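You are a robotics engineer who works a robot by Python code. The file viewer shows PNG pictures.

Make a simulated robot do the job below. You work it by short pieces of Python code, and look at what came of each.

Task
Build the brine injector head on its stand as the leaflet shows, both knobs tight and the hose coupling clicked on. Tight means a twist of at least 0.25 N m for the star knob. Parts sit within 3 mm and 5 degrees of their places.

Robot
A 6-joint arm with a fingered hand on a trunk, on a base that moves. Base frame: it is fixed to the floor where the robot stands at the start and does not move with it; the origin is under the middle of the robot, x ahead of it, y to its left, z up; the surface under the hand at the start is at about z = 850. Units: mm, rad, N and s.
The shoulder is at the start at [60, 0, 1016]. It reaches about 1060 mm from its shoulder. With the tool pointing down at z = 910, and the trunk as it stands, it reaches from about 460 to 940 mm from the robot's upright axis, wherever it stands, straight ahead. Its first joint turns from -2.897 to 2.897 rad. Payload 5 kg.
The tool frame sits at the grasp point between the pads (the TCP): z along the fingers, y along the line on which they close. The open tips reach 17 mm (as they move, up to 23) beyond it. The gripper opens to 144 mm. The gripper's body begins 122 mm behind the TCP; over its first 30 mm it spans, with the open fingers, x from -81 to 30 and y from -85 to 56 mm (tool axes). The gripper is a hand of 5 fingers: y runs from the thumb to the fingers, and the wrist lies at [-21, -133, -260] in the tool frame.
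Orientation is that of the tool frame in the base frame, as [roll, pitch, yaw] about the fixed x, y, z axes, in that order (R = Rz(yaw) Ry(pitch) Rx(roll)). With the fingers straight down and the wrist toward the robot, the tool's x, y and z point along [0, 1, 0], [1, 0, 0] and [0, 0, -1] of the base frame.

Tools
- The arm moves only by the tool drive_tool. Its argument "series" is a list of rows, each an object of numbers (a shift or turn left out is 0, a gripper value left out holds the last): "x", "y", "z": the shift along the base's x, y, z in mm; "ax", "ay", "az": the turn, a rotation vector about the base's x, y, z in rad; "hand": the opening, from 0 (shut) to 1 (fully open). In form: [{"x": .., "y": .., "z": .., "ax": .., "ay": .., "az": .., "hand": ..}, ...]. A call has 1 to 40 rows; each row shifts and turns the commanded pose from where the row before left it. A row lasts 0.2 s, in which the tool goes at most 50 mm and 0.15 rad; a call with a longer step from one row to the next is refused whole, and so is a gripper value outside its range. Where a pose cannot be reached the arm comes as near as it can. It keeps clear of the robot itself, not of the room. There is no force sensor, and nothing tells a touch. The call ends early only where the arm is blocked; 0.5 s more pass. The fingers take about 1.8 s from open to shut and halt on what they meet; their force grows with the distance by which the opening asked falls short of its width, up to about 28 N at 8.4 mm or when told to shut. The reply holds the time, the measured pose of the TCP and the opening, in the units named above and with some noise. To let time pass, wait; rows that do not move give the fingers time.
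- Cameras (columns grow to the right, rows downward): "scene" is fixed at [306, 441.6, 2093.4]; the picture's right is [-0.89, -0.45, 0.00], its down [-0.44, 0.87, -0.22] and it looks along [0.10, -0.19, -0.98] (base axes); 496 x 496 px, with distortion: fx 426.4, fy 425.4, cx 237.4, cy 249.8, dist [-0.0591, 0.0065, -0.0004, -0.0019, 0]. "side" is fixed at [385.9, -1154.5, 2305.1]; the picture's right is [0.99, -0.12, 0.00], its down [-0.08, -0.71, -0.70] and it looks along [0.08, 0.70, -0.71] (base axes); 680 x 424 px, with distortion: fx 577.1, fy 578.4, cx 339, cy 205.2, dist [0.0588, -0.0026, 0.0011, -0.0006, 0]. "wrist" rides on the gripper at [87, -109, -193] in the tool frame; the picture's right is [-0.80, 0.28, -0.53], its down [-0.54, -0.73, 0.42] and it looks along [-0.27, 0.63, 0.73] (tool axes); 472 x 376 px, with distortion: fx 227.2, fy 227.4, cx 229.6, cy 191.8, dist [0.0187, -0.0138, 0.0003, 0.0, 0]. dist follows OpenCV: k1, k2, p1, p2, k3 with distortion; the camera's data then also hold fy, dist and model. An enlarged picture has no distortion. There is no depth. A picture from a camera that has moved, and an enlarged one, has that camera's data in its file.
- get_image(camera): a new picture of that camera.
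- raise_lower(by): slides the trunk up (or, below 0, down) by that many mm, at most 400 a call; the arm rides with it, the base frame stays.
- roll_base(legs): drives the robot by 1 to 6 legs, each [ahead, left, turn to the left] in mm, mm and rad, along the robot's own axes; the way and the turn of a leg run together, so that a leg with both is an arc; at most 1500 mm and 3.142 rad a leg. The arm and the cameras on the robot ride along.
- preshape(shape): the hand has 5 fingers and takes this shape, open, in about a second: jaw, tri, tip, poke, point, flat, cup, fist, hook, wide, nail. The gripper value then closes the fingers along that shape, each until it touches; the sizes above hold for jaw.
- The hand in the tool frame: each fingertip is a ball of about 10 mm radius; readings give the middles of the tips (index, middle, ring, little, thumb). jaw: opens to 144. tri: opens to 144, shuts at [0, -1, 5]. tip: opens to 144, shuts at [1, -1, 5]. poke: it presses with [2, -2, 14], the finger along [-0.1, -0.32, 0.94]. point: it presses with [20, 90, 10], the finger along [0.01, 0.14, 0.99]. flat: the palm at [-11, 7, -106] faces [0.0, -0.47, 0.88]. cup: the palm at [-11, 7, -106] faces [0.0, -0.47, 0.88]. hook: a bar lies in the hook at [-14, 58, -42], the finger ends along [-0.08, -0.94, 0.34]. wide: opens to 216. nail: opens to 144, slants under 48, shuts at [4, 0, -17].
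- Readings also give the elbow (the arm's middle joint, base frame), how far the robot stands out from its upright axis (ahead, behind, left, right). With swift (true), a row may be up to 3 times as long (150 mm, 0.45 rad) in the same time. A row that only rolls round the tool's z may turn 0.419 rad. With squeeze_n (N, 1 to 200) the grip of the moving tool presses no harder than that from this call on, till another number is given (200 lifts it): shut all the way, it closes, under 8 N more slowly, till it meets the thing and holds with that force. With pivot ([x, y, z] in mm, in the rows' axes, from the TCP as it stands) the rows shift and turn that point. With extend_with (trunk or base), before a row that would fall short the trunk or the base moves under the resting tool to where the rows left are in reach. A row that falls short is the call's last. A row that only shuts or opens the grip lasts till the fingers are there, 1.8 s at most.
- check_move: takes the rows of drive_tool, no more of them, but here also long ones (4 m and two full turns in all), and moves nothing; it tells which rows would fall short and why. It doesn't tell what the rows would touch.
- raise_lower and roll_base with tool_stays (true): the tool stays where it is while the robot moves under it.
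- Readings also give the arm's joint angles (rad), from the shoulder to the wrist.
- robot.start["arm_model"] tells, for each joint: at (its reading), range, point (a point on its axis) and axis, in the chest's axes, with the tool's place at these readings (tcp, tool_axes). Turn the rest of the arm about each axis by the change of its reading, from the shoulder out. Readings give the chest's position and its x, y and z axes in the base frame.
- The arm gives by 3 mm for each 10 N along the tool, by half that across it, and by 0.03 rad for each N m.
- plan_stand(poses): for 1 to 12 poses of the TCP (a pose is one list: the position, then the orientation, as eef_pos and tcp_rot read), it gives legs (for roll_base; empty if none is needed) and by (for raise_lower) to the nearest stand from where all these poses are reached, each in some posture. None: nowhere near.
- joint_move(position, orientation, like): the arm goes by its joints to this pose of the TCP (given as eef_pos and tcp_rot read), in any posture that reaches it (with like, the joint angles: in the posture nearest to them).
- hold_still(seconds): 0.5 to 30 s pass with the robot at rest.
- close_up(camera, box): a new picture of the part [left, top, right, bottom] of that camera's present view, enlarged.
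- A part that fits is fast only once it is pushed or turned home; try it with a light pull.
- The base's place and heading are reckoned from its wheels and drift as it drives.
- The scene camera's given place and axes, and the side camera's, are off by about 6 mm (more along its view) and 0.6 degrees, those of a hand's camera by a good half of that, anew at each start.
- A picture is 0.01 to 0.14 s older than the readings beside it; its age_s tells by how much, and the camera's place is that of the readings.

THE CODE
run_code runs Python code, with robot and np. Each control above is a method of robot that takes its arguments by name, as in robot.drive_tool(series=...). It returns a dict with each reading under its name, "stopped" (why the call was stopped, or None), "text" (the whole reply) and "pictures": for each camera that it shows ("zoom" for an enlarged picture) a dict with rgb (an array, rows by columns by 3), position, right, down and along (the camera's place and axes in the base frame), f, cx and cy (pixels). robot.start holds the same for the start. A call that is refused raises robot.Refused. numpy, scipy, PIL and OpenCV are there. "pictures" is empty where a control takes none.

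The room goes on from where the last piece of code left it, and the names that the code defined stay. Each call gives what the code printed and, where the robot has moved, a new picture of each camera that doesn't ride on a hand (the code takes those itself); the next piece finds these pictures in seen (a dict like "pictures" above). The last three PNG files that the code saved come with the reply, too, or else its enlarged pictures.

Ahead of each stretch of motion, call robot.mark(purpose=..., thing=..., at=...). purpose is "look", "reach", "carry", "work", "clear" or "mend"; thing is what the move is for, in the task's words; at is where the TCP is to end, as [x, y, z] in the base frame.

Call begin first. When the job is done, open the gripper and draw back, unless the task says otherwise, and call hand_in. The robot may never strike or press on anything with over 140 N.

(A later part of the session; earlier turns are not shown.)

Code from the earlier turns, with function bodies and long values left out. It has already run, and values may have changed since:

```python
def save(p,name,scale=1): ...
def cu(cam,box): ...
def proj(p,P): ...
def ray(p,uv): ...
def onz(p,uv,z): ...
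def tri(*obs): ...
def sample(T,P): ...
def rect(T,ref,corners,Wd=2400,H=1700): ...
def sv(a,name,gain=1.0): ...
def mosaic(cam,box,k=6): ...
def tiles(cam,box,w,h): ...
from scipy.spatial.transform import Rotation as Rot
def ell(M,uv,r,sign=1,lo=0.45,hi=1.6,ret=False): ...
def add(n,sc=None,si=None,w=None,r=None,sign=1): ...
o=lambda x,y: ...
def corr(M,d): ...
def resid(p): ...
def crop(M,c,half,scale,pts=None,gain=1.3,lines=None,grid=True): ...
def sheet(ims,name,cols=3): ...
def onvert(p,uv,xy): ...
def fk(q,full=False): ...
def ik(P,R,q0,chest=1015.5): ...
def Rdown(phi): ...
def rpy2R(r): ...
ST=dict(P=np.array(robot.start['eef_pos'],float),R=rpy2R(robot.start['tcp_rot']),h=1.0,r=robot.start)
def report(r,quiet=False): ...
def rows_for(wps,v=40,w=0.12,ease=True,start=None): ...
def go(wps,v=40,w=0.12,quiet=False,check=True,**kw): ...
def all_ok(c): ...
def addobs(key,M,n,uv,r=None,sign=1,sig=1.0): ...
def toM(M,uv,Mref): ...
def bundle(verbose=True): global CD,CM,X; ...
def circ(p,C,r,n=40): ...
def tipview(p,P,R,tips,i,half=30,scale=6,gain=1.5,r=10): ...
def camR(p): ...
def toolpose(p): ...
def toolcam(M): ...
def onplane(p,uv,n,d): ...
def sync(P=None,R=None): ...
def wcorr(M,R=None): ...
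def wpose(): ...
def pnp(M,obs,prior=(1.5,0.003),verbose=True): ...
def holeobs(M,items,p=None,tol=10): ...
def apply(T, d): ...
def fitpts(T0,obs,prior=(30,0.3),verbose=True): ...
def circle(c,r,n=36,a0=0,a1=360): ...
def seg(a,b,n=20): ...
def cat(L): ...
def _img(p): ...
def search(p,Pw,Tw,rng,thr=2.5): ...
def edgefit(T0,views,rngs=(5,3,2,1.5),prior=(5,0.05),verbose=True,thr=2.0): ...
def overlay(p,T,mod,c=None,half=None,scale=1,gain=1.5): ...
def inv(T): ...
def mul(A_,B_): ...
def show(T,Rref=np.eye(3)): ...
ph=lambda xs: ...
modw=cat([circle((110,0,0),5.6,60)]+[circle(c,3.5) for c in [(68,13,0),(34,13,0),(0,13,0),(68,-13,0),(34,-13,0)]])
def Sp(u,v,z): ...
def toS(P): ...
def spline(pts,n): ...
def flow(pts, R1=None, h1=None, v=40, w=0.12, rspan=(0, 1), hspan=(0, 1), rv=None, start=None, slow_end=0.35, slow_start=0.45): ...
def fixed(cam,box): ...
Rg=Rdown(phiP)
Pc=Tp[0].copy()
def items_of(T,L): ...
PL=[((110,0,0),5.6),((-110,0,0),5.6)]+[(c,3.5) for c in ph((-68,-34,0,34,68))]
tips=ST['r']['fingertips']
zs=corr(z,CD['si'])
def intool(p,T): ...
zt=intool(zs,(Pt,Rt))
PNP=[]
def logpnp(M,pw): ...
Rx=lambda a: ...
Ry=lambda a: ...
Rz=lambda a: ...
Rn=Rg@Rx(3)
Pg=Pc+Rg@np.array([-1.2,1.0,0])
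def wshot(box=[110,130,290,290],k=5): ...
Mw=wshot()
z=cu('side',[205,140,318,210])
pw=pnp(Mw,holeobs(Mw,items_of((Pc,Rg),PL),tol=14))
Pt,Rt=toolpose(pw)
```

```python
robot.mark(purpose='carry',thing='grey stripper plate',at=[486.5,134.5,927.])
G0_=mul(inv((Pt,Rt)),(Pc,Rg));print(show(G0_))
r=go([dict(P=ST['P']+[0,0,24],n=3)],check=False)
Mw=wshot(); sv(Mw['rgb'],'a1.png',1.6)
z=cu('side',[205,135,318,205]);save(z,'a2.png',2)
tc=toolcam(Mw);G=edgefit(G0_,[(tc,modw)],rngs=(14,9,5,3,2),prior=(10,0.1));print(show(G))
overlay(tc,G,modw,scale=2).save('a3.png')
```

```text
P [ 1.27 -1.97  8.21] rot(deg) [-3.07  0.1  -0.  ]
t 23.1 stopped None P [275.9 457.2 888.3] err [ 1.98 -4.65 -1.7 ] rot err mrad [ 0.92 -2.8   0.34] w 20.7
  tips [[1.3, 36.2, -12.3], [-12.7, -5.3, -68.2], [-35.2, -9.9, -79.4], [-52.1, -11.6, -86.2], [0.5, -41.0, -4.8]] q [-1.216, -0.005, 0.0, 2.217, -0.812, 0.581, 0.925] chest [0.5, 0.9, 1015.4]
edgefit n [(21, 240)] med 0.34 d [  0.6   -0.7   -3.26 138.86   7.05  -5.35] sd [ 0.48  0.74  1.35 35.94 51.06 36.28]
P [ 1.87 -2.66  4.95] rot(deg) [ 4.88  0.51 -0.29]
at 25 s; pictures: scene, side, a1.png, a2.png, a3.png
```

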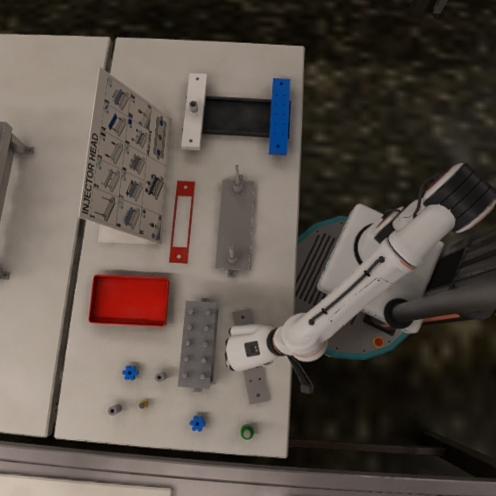

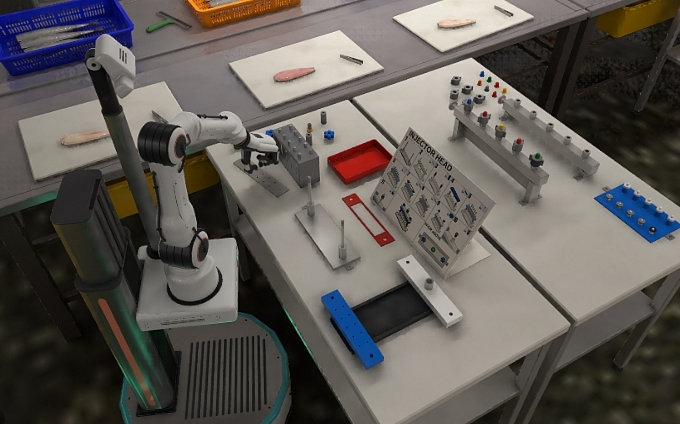

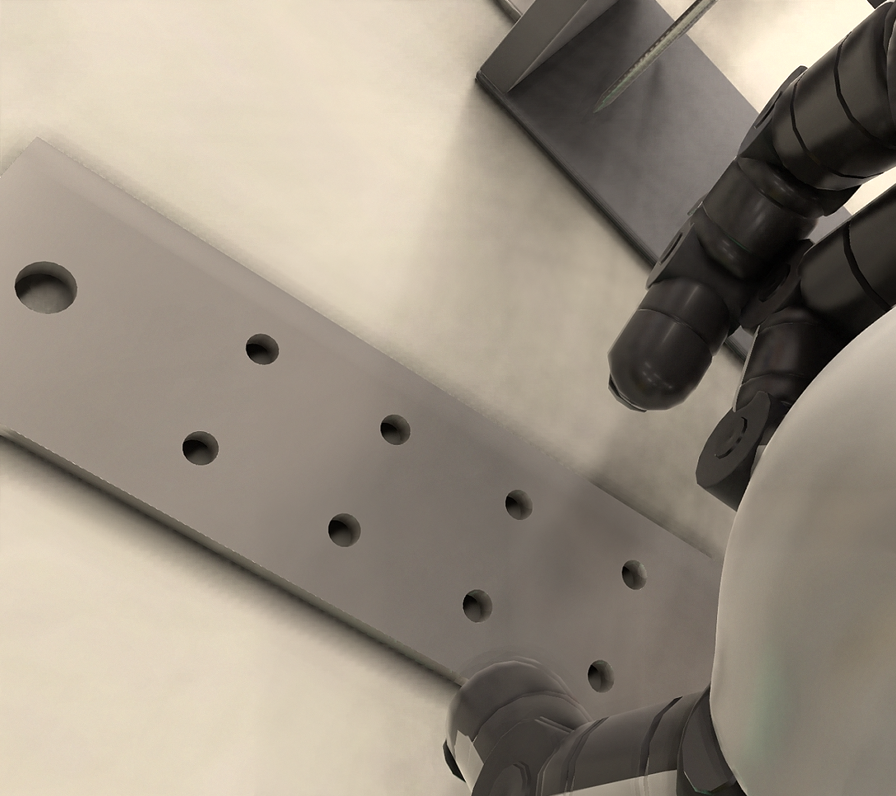

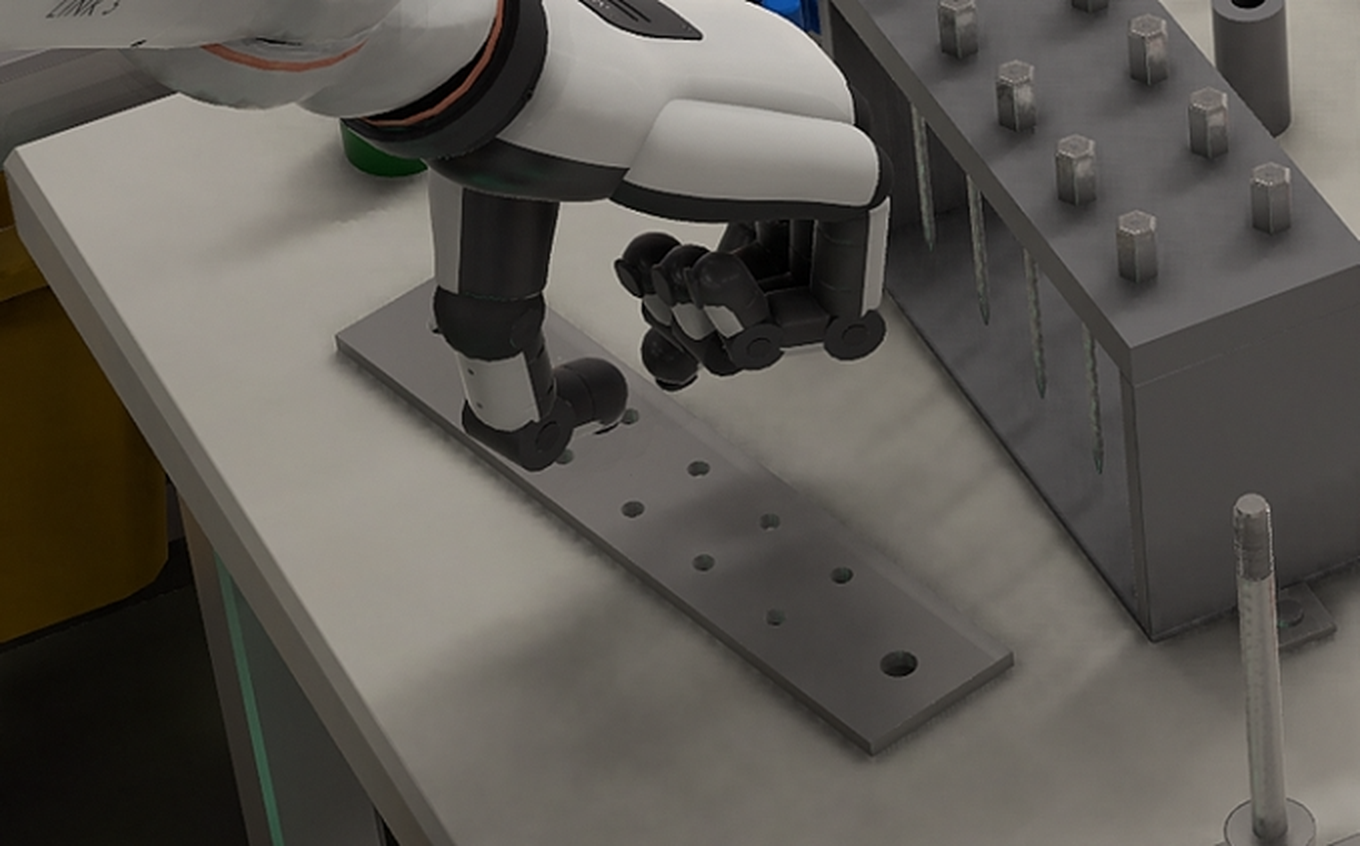

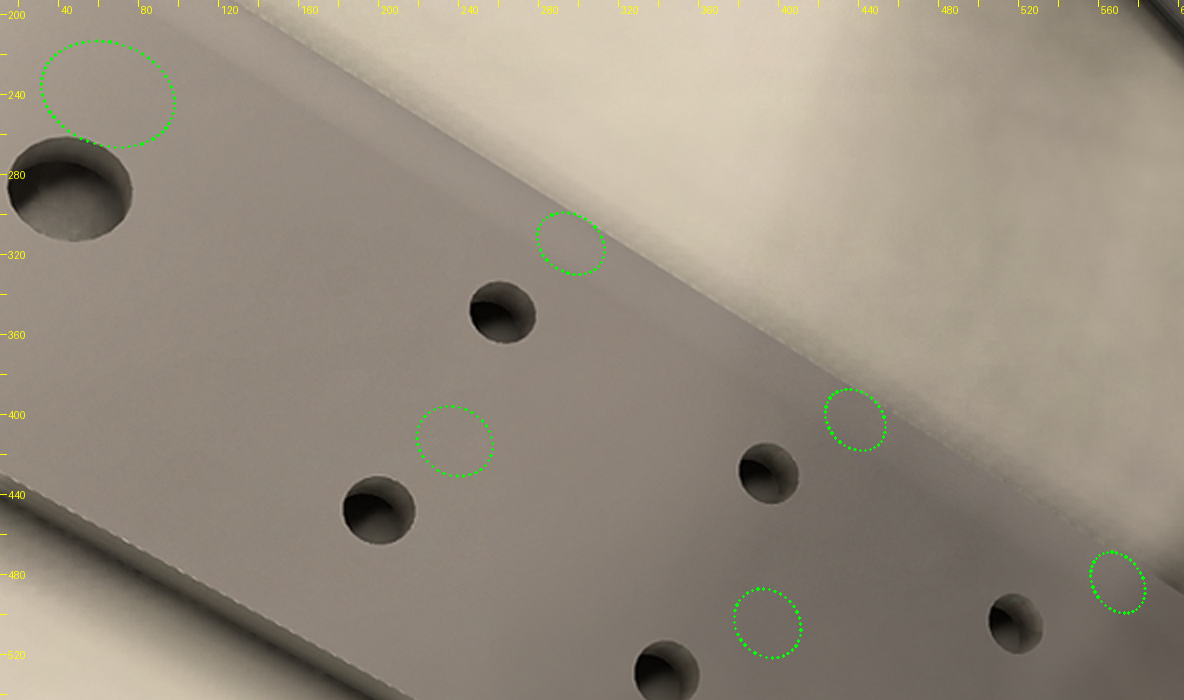

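```python
robot.mark(purpose='mend',thing='grey stripper plate',at=[float(Pg[0]),float(Pg[1]),858.])
r=go([dict(h=0.335,n=1)],check=False)
Mw=wshot(); sv(Mw['rgb'],'a1.png',1.6)
z=cu('side',[205,135,318,205]);save(z,'a2.png',2)
```

```text
t 26.0 stopped None P [276.  457.2 888.1] err [ 2.08 -4.65 -1.9 ] rot err mrad [ 0.92 -2.8   0.34] w 45.2
  tips [[2.5, 35.0, -16.6], [-11.6, -5.5, -67.0], [-35.0, -10.0, -78.2], [-52.1, -11.6, -86.2], [2.0, -35.2, -17.0]] q [-1.216, -0.005, 0.0, 2.217, -0.812, 0.581, 0.925] chest [0.5, 0.9, 1015.5]
at 26 s; pictures: scene, side, a1.png, a2.png
```

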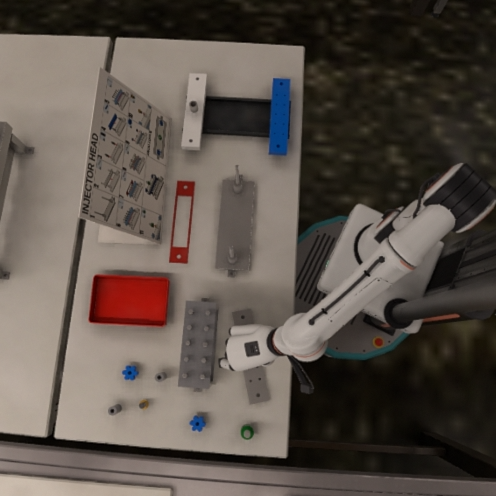

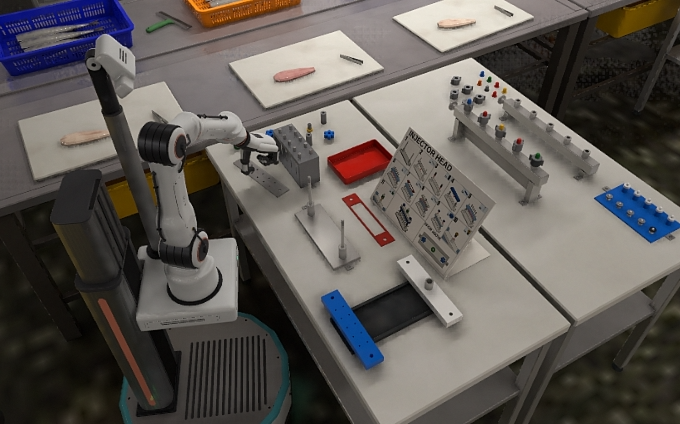

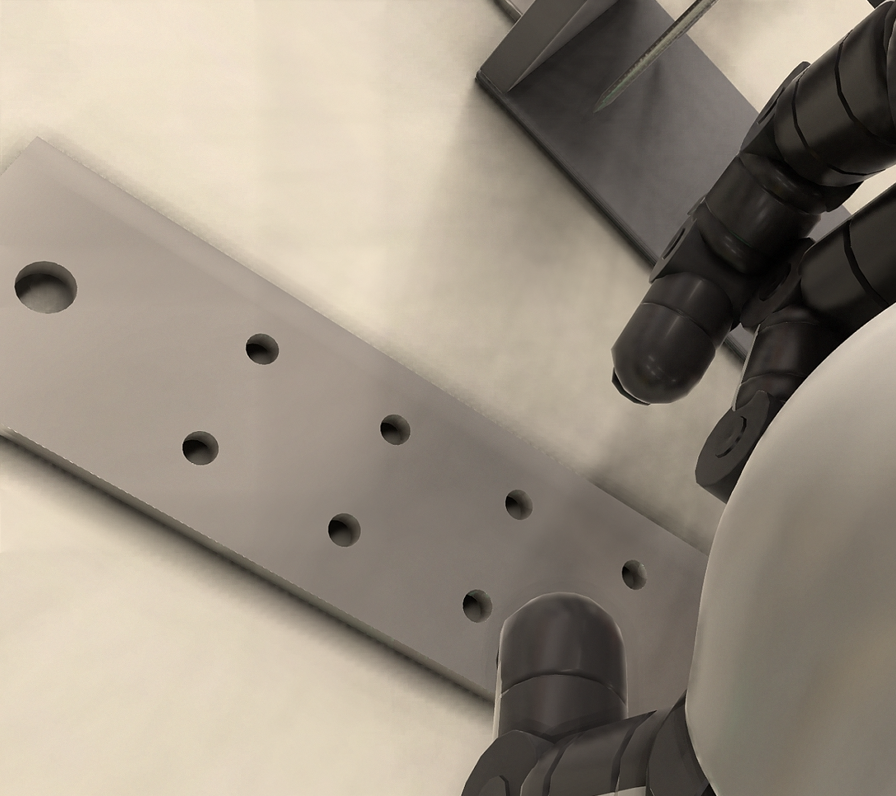

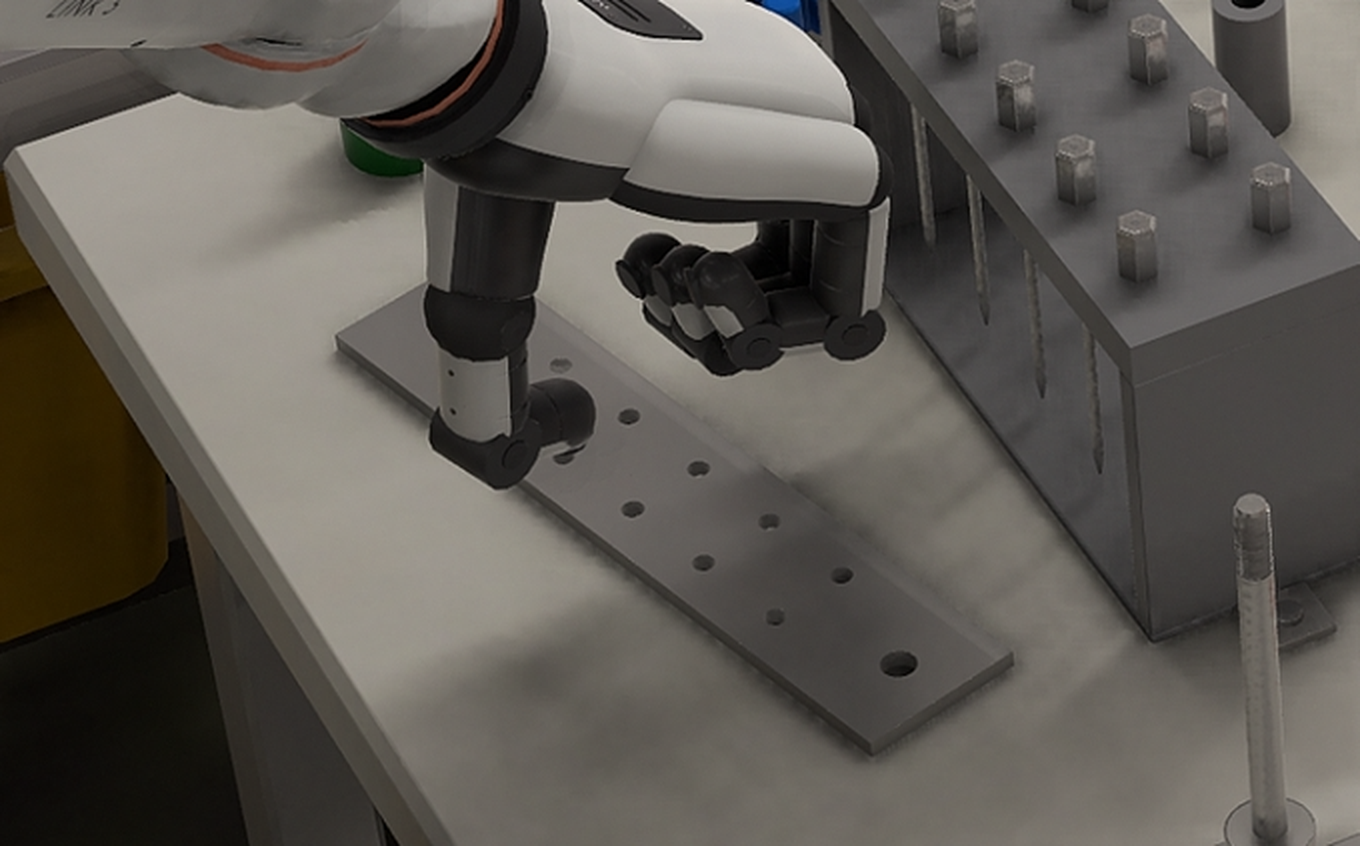

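```python
tc=toolcam(Mw)
print('DIP',onplane(tc,(672,250),[1,0,0],12.5),'nail',onplane(tc,(626,397),[1,0,0],2.5),onplane(tc,(614,380),[1,0,0],7))
obs=[(tc,(110,0,0),(46,287)),(tc,(68,13,0),(262,349)),(tc,(34,13,0),(395,430)),(tc,(0,13,0),(518,504)),(tc,(-34,13,0),(634,575)),(tc,(68,-13,0),(200,448)),(tc,(34,-13,0),(344,530)),(tc,(0,-13,0),(477,606))]
G=fitpts((np.array([0,0,29.]),np.eye(3)),obs);G=edgefit(G,[(tc,modw)]);print(show(G))
zs=corr(z,CD['si']);mods=cat([circle((-110,0,0),5.6,40)]+[circle(c,3.5,20) for c in ph((-68,-34))+[(0,13,0)]])
Tp=edgefit((Pc,Rg),[(zs,mods)],prior=[3,3,0.01,1e-4,1e-4,0.05]);print(show(Tp,Rg))
Tt=mul(Tp,inv(G));print(show(Tt,Rg),wpose()[0],ST['P'])
zt=intool(zs,Tt);print('thumb nail',onplane(zt,(584/2,450/2),[1,0,0],2),'IP',onplane(zt,(515/2,453/2),[1,0,0],-11))
tips=ST['r']['fingertips']
sheet([tipview(zs,*Tt,tips,4,50,6,2.5),tipview(tc,np.zeros(3),np.eye(3),tips,0,75,4,2.5),tipview(tc,np.zeros(3),np.eye(3),tips,4,75,4,2.5)],'a1.png',3)
```

```text
DIP [ 12.5   51.08 -29.18] nail [ 2.5  27.12 -8.64] [ 7.   28.21 -9.9 ]
fitpts res 0.79 0.27
edgefit n [(240, 240)] med 0.19 d [ 0.03  0.14  0.08 -5.46  3.13 -1.84] sd [0.02 0.05 0.1  2.68 1.49 0.74]
P [ 2.64 -0.1  30.19] rot(deg) [-3.31  0.29  0.02]
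edgefit n [(140, 140)] med 0.15 d [-0.77 -0.78 -0.    0.    0.   -0.69] sd [0.11 0.09 0.01 0.1  0.1  1.45]
P [273.16 459.43 859.1 ] rot(deg) [-0.    0.    0.04]
P [276.14 458.59 889.24] rot(deg) [ 3.31 -0.29  0.02] [275.1  457.75 888.75] [273.92 461.85 890.  ]
thumb nail [  2.   -29.37  -1.77] IP [-11.   -63.37 -27.56]
at 26 s; pictures: a1.png
```

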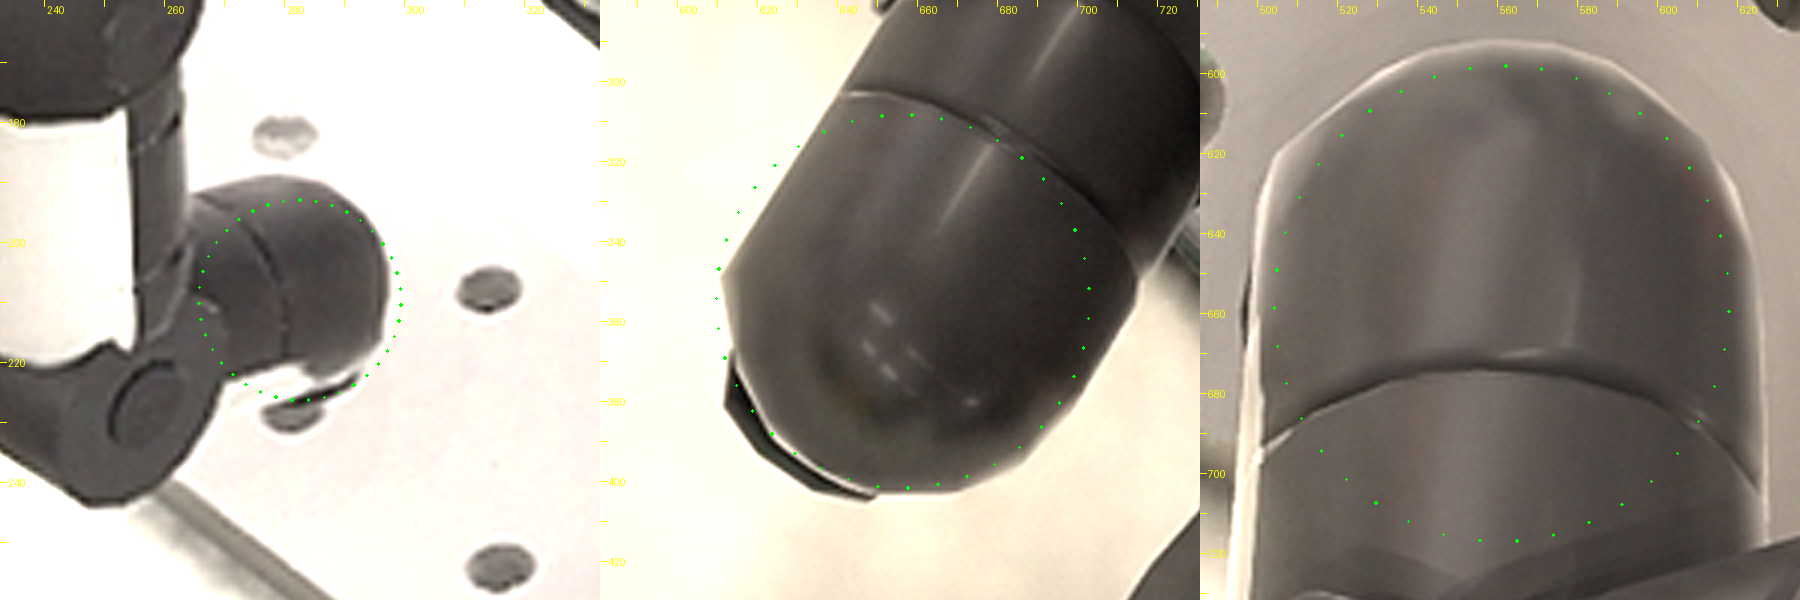

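```python
Pc=Tp[0].copy();Rg=Tp[1].copy()
sync(*Tt)
Rn=Rg@Rx(0.5);Pg=Pc-Rg@np.array([2.25,0.75,0]);Pg[2]=847.0
r=go([dict(P=Pg+[0,0,20],R=Rn,n=1),dict(P=Pg+[0,0,6],n=1),dict(P=Pg,n=2)],check=False)
Mw=wshot(); sv(Mw['rgb'],'a1.png',1.6)
z=cu('side',[205,140,318,210]);save(z,'a2.png',2)
tc=toolcam(Mw);G=edgefit(mul(inv(wpose()),(Pc,Rg)),[(tc,modw)],rngs=(12,8,5,3,2),prior=(10,0.1));print(show(G))
for i in (0,4): print(G[1].T@(np.array(ST['r']['fingertips'][i])-G[0]))
```

```text
t 27.4 stopped None P [274.8 457.2 850.8] err [0.85 0.01 3.8 ] rot err mrad [13.1  -5.39  2.98] w 45.2
  tips [[2.3, 34.2, -16.5], [-11.6, -5.5, -67.0], [-35.0, -10.0, -78.2], [-50.8, -11.9, -86.3], [2.0, -35.2, -17.0]] q [-1.237, 0.044, 0.0, 2.297, -1.1, 0.461, 1.306] chest [0.4, 0.7, 1015.5]
edgefit n [(238, 240)] med 0.25 d [-1.14 -0.49 -1.   -5.12  1.19 -2.22] sd [0.02 0.05 0.08 2.02 1.22 0.76]
P [ 1.39 -0.52 -8.88] rot(deg) [-0.08 -0.27  0.14]
[ 0.96 34.73 -7.57]
[  0.48 -34.67  -8.17]
at 27 s; pictures: scene, side, a1.png, a2.png
```

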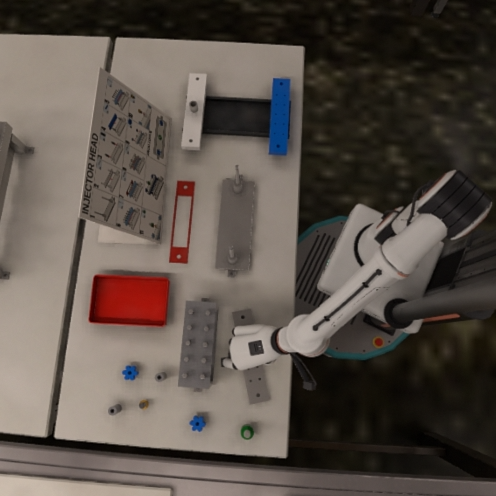

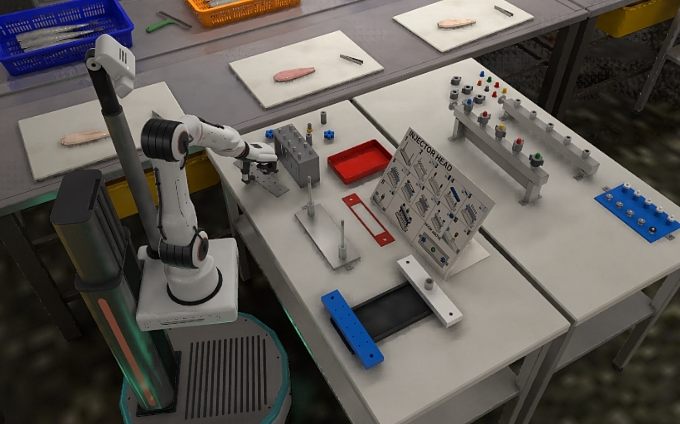

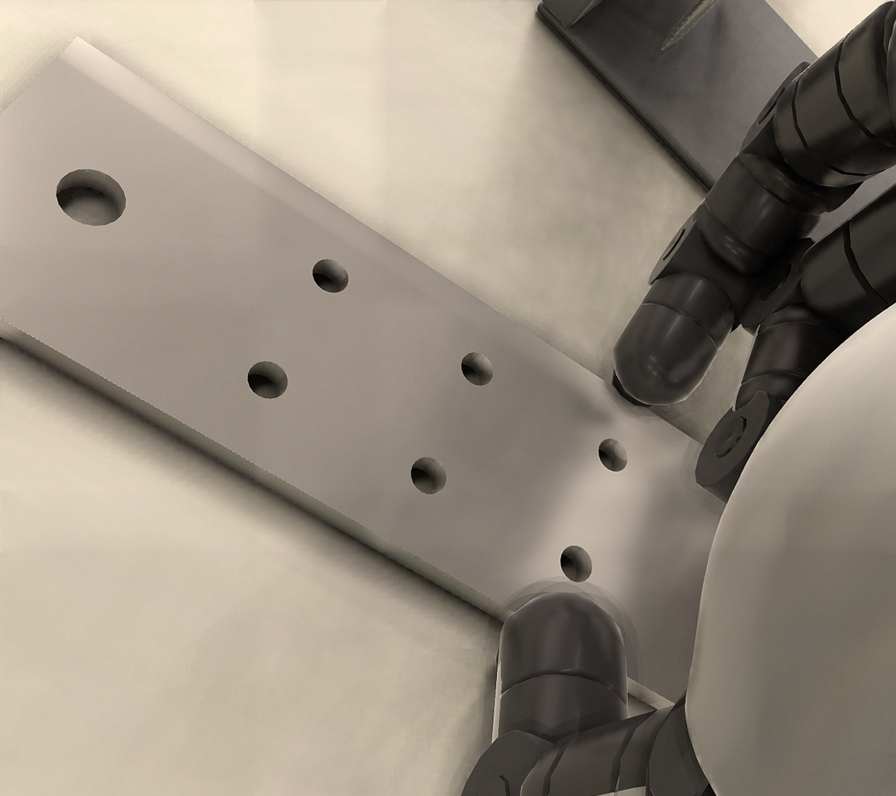

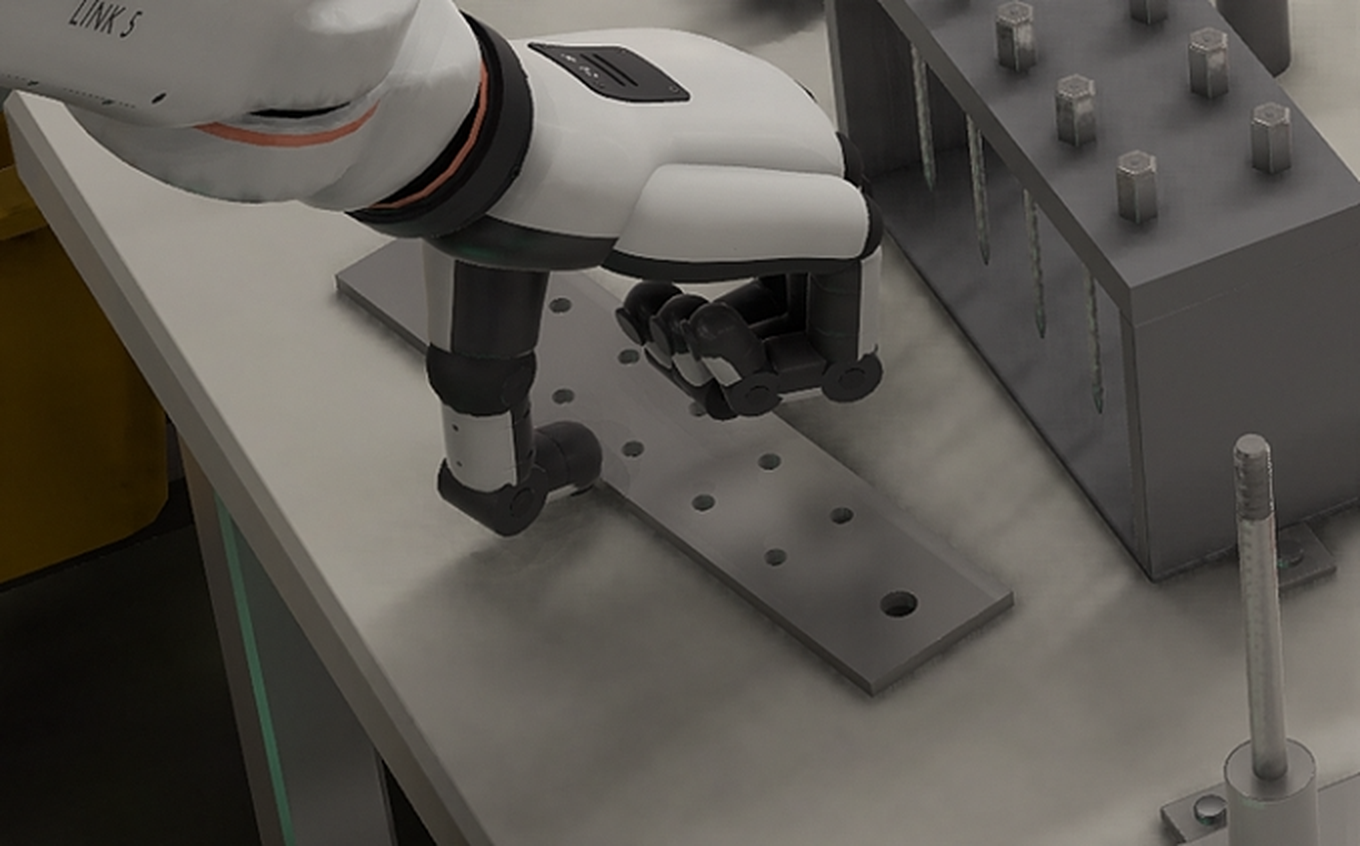

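```python
r=go([dict(h=0.0,n=1)],check=False,squeeze_n=25)
Mw=wshot(); sv(Mw['rgb'],'a1.png',1.6)
z=cu('side',[205,140,318,210]);save(z,'a2.png',2)
tc=toolcam(Mw);G=edgefit(G,[(tc,modw)],rngs=(12,8,5,3,2),prior=(10,0.1));print(show(G))
for i in (0,4): print(G[1].T@(np.array(ST['r']['fingertips'][i])-G[0]))
```

```text
t 28.3 stopped None P [274.4 457.  850.6] err [ 0.45 -0.19  3.6 ] rot err mrad [13.1  -5.39  2.98] w 36.3
  tips [[2.7, 25.0, -17.1], [-11.6, -5.5, -67.0], [-35.0, -10.0, -78.2], [-50.8, -11.9, -86.3], [2.2, -34.8, -17.0]] q [-1.237, 0.042, 0.0, 2.3, -1.105, 0.459, 1.312] chest [0.4, 0.8, 1015.5]
edgefit n [(239, 240)] med 0.27 d [-0.01  1.32 -0.2   0.77 -1.26 -0.99] sd [0.02 0.05 0.08 2.05 1.21 0.76]
P [ 1.38  0.8  -9.08] rot(deg) [-0.03 -0.34  0.08]
[ 1.31 24.2  -8.01]
[  0.72 -35.59  -7.95]
at 28 s; pictures: scene, side, a1.png, a2.png
```

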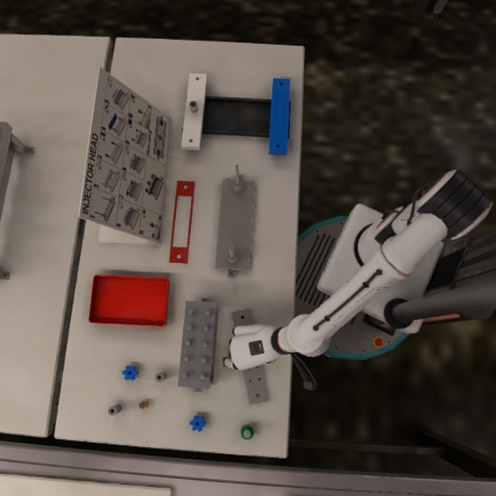

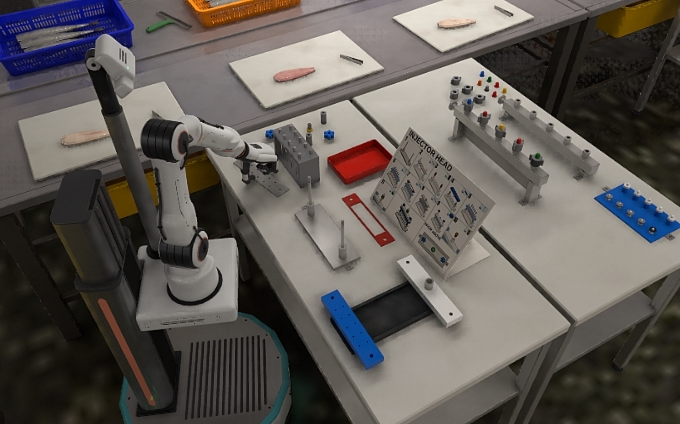

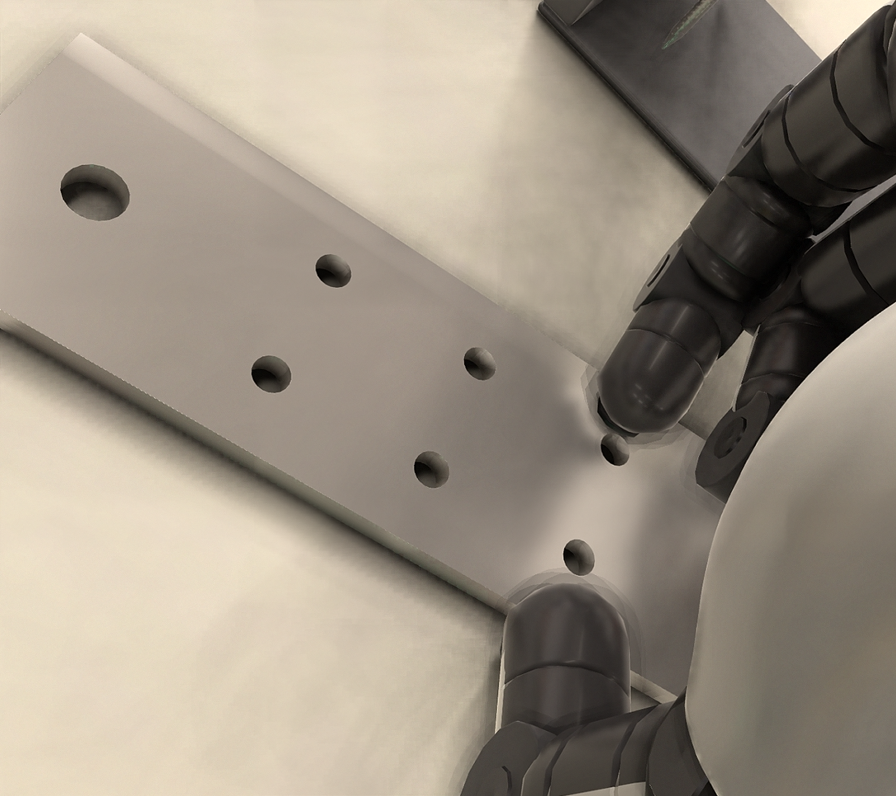

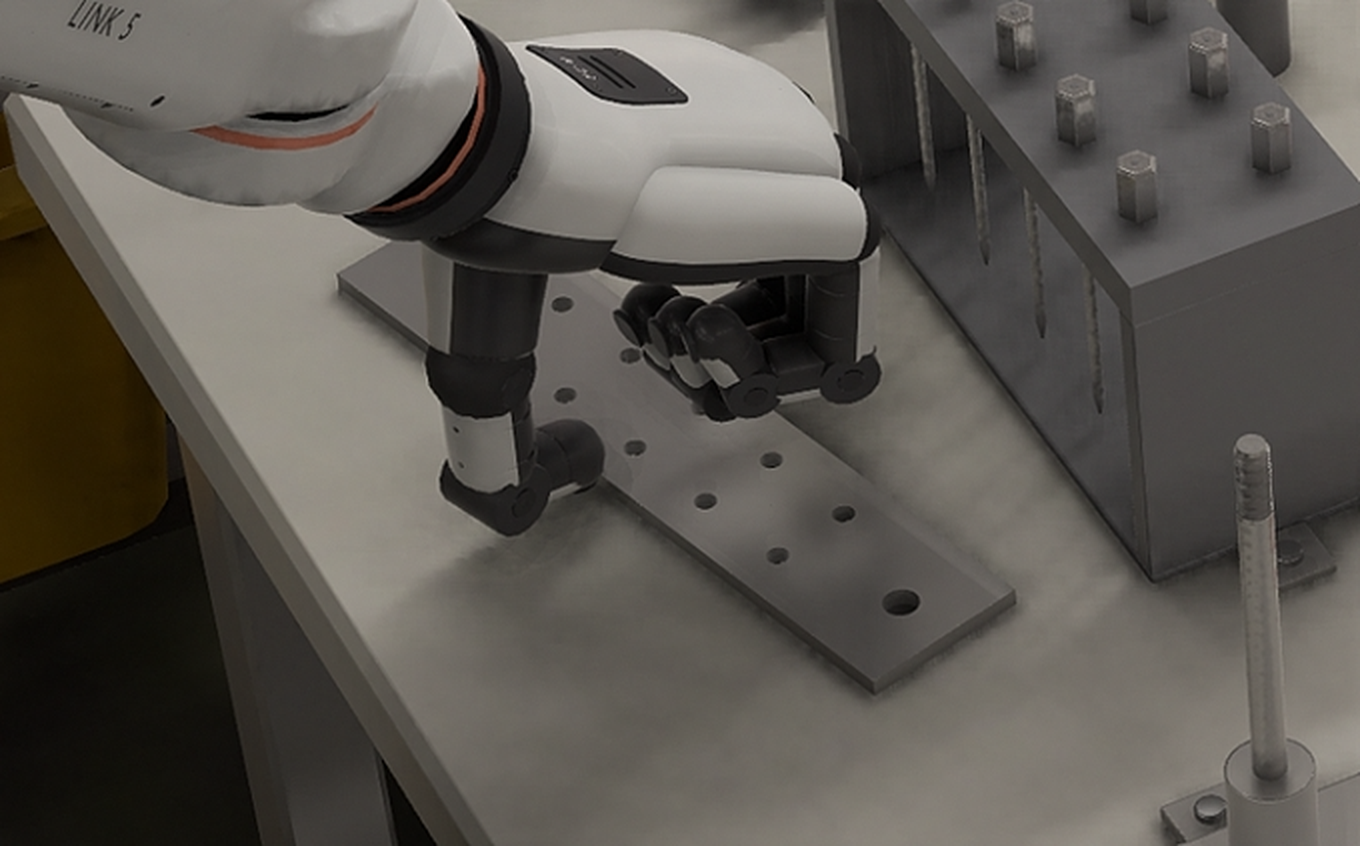

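```python
r=go([dict(P=ST['P']+[0,0,7],h=0.30,n=1),dict(P=ST['P']+[0,0,16],h=0.365,n=1),dict(n=2)],check=False)
Mw=wshot(); sv(Mw['rgb'],'a1.png',1.6)
tc=toolcam(Mw);G=edgefit(mul(inv(wpose()),(Pc,Rg)),[(tc,modw)],rngs=(12,8,5,3,2),prior=(10,0.1));print(show(G))
for side in (1,-1):
    Pm,Tm=seg((30,27.5*side,0),(120,27.5*side,0),30);q,n,ok=search(tc,G[0]+Pm@G[1].T,Tm@G[1].T,4)
    ys=[(G[1].T@(onplane(tc,u_,G[1][:,2],G[1][:,2]@G[0])-G[0]))[1] for u_ in q[ok]];print(np.median(ys),len(ys))
```

```text
t 29.4 stopped None P [274.7 456.2 863.2] err [ 0.75 -0.99  0.2 ] rot err mrad [10.52 -2.12 -1.  ] w 51.5
  tips [[0.6, 37.2, -12.1], [-11.6, -5.5, -67.0], [-35.0, -10.0, -78.2], [-50.8, -11.9, -86.3], [0.8, -36.1, -14.6]] q [-1.236, 0.016, 0.0, 2.286, -1.021, 0.49, 1.204] chest [0.5, 0.9, 1015.5]
edgefit n [(237, 240)] med 0.2 d [-0.91 -0.46  0.6  -4.59  0.65 -0.95] sd [0.02 0.05 0.09 2.08 1.23 0.67]
P [2.06 1.25 4.84] rot(deg) [-0.45 -0.16  0.02]
27.89537235565703 26
-27.9923347931666 26
at 29 s; pictures: scene, side, a1.png
```

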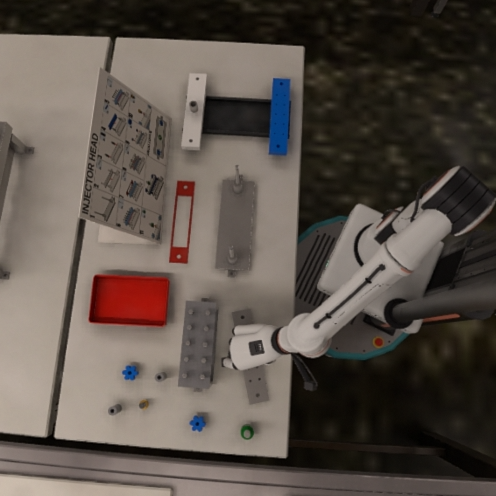

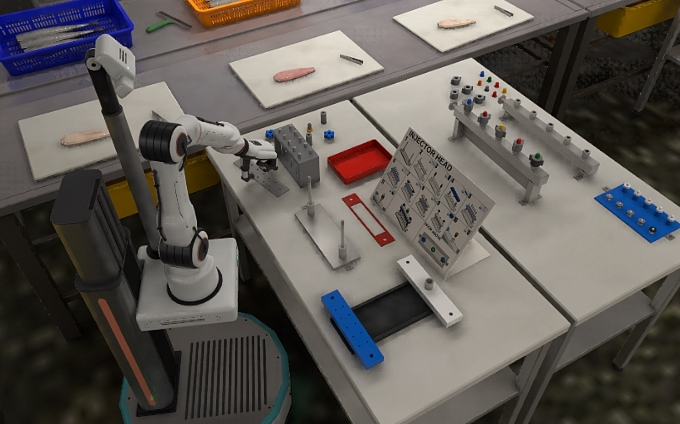

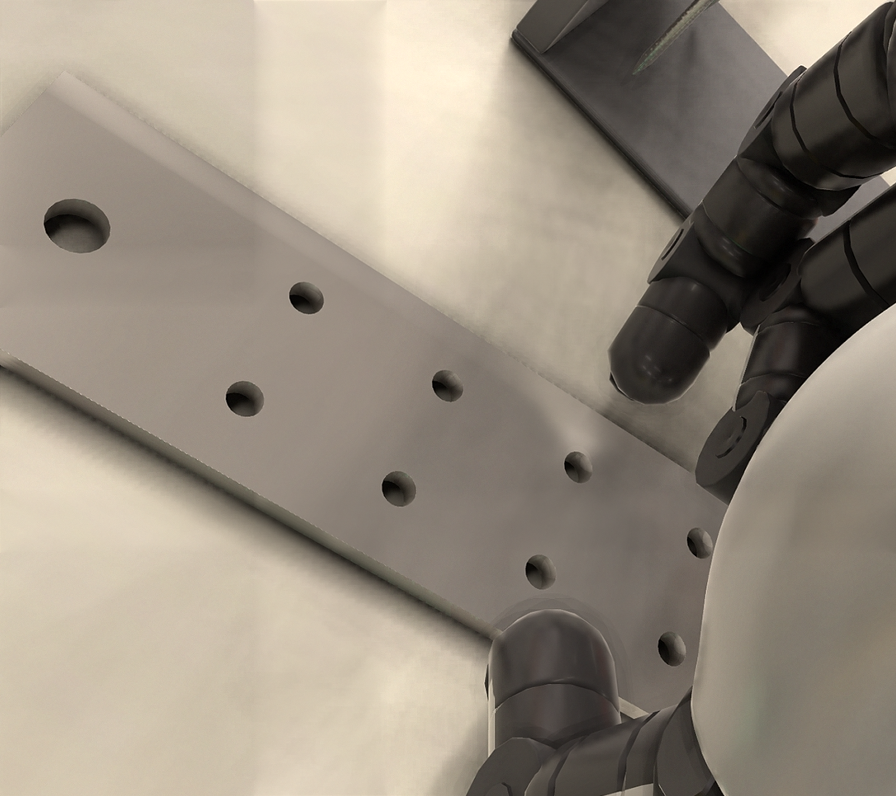

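```python
Pg=ST['P']+Rg@np.array([1.0,-0.3,0]);Rn=ST['R']@Rx(1.0)
r=go([dict(P=Pg+[0,0,-8],R=Rn,n=1),dict(P=Pg+[0,0,-17],n=2)],check=False)
Mw=wshot(); sv(Mw['rgb'],'a1.png',1.6)
tc=toolcam(Mw);G=edgefit(mul(inv(wpose()),(Pc,Rg)),[(tc,modw)],rngs=(12,8,5,3,2),prior=(10,0.1));print(show(G))
for i in (0,4): print(G[1].T@(np.array(ST['r']['fingertips'][i])-G[0]))
```

```text
t 30.3 stopped None P [275.1 458.9 848.2] err [2.   1.11 2.2 ] rot err mrad [11.87 -5.43  3.99] w 51.4
  tips [[1.0, 37.4, -13.3], [-11.6, -5.5, -67.0], [-35.0, -10.0, -78.2], [-50.8, -11.9, -86.3], [0.8, -36.1, -14.6]] q [-1.232, 0.049, 0.0, 2.286, -1.044, 0.464, 1.248] chest [0.5, 0.9, 1015.6]
edgefit n [(238, 240)] med 0.26 d [-0.39  0.26  0.69 -5.02  1.11 -2.22] sd [0.02 0.06 0.09 2.04 1.23 0.76]
P [ 0.69  0.49 -9.44] rot(deg) [-1.1  -0.33  0.1 ]
[ 0.35 36.98 -3.15]
[  0.01 -36.48  -5.86]
at 30 s; pictures: scene, side, a1.png
```

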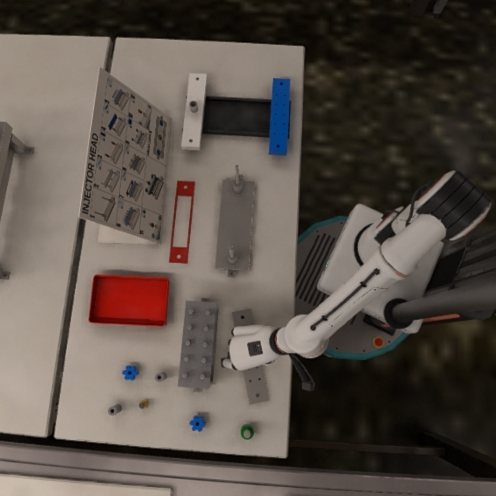

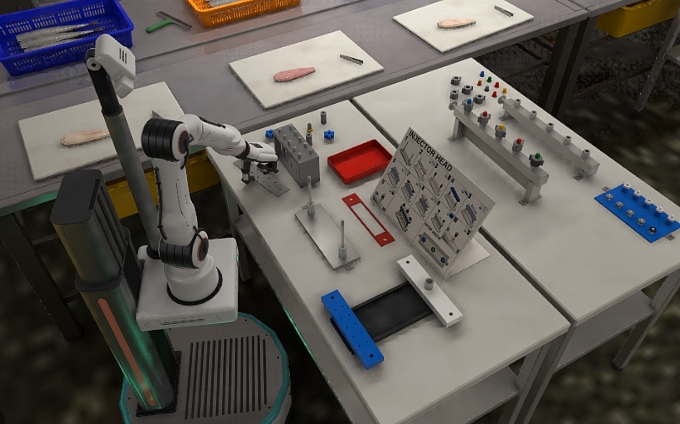

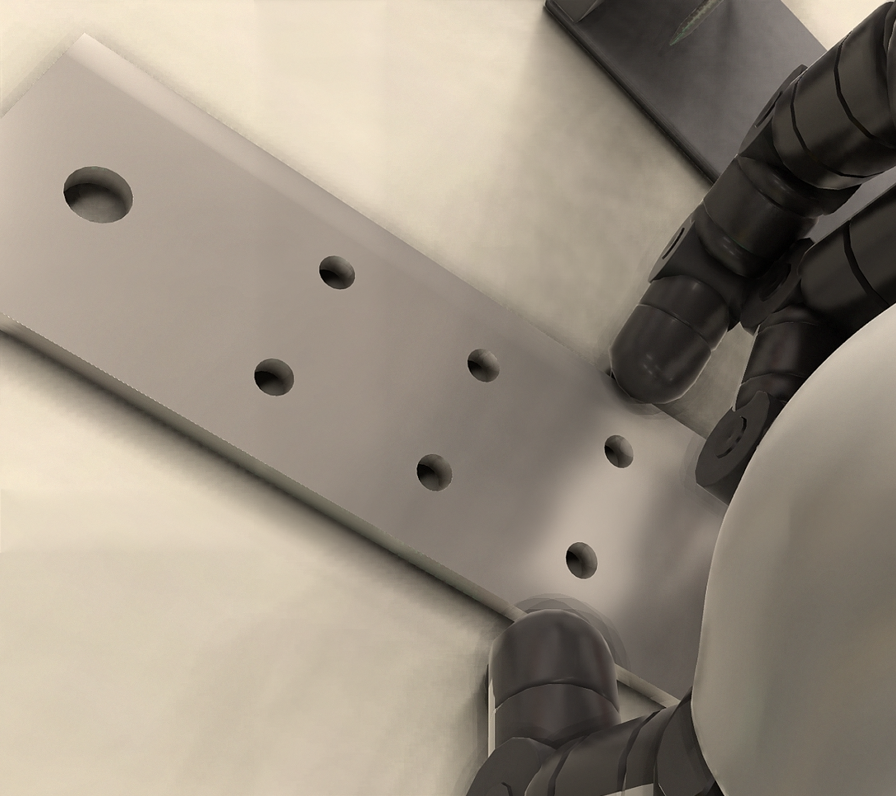

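```python
r=go([dict(P=ST['P']+[0,0,-3],h=0.32,n=1),dict(h=0.0,n=1)],check=False,squeeze_n=25)
Mw=wshot(); sv(Mw['rgb'],'a1.png',1.6)
z=cu('side',[205,140,318,210]);save(z,'a2.png',2)
tc=toolcam(Mw);G=edgefit(G,[(tc,modw)],rngs=(12,8,5,3,2),prior=(10,0.1));print(show(G))
for i in (0,4): print(G[1].T@(np.array(ST['r']['fingertips'][i])-G[0]))
```

```text
t 31.1 stopped None P [275.5 458.1 847.3] err [2.4  0.31 4.3 ] rot err mrad [18.08 -6.93 -0.06] w 50.1
  tips [[1.7, 35.1, -13.7], [-12.1, -6.3, -71.4], [-35.3, -9.7, -83.9], [-50.9, -11.3, -91.9], [2.1, -35.2, -16.3]] q [-1.23, 0.052, 0.0, 2.288, -1.061, 0.457, 1.269] chest [0.5, 0.9, 1015.5]
edgefit n [(239, 240)] med 0.26 d [ 0.55 -1.08 -1.53  4.27 -1.78 -1.67] sd [0.02 0.06 0.09 2.01 1.27 0.78]
P [  1.24  -0.59 -10.97] rot(deg) [-0.86 -0.43 -0.  ]
[ 0.44 35.73 -2.2 ]
[  0.82 -34.52  -5.85]
at 31 s; pictures: scene, side, a1.png, a2.png
```

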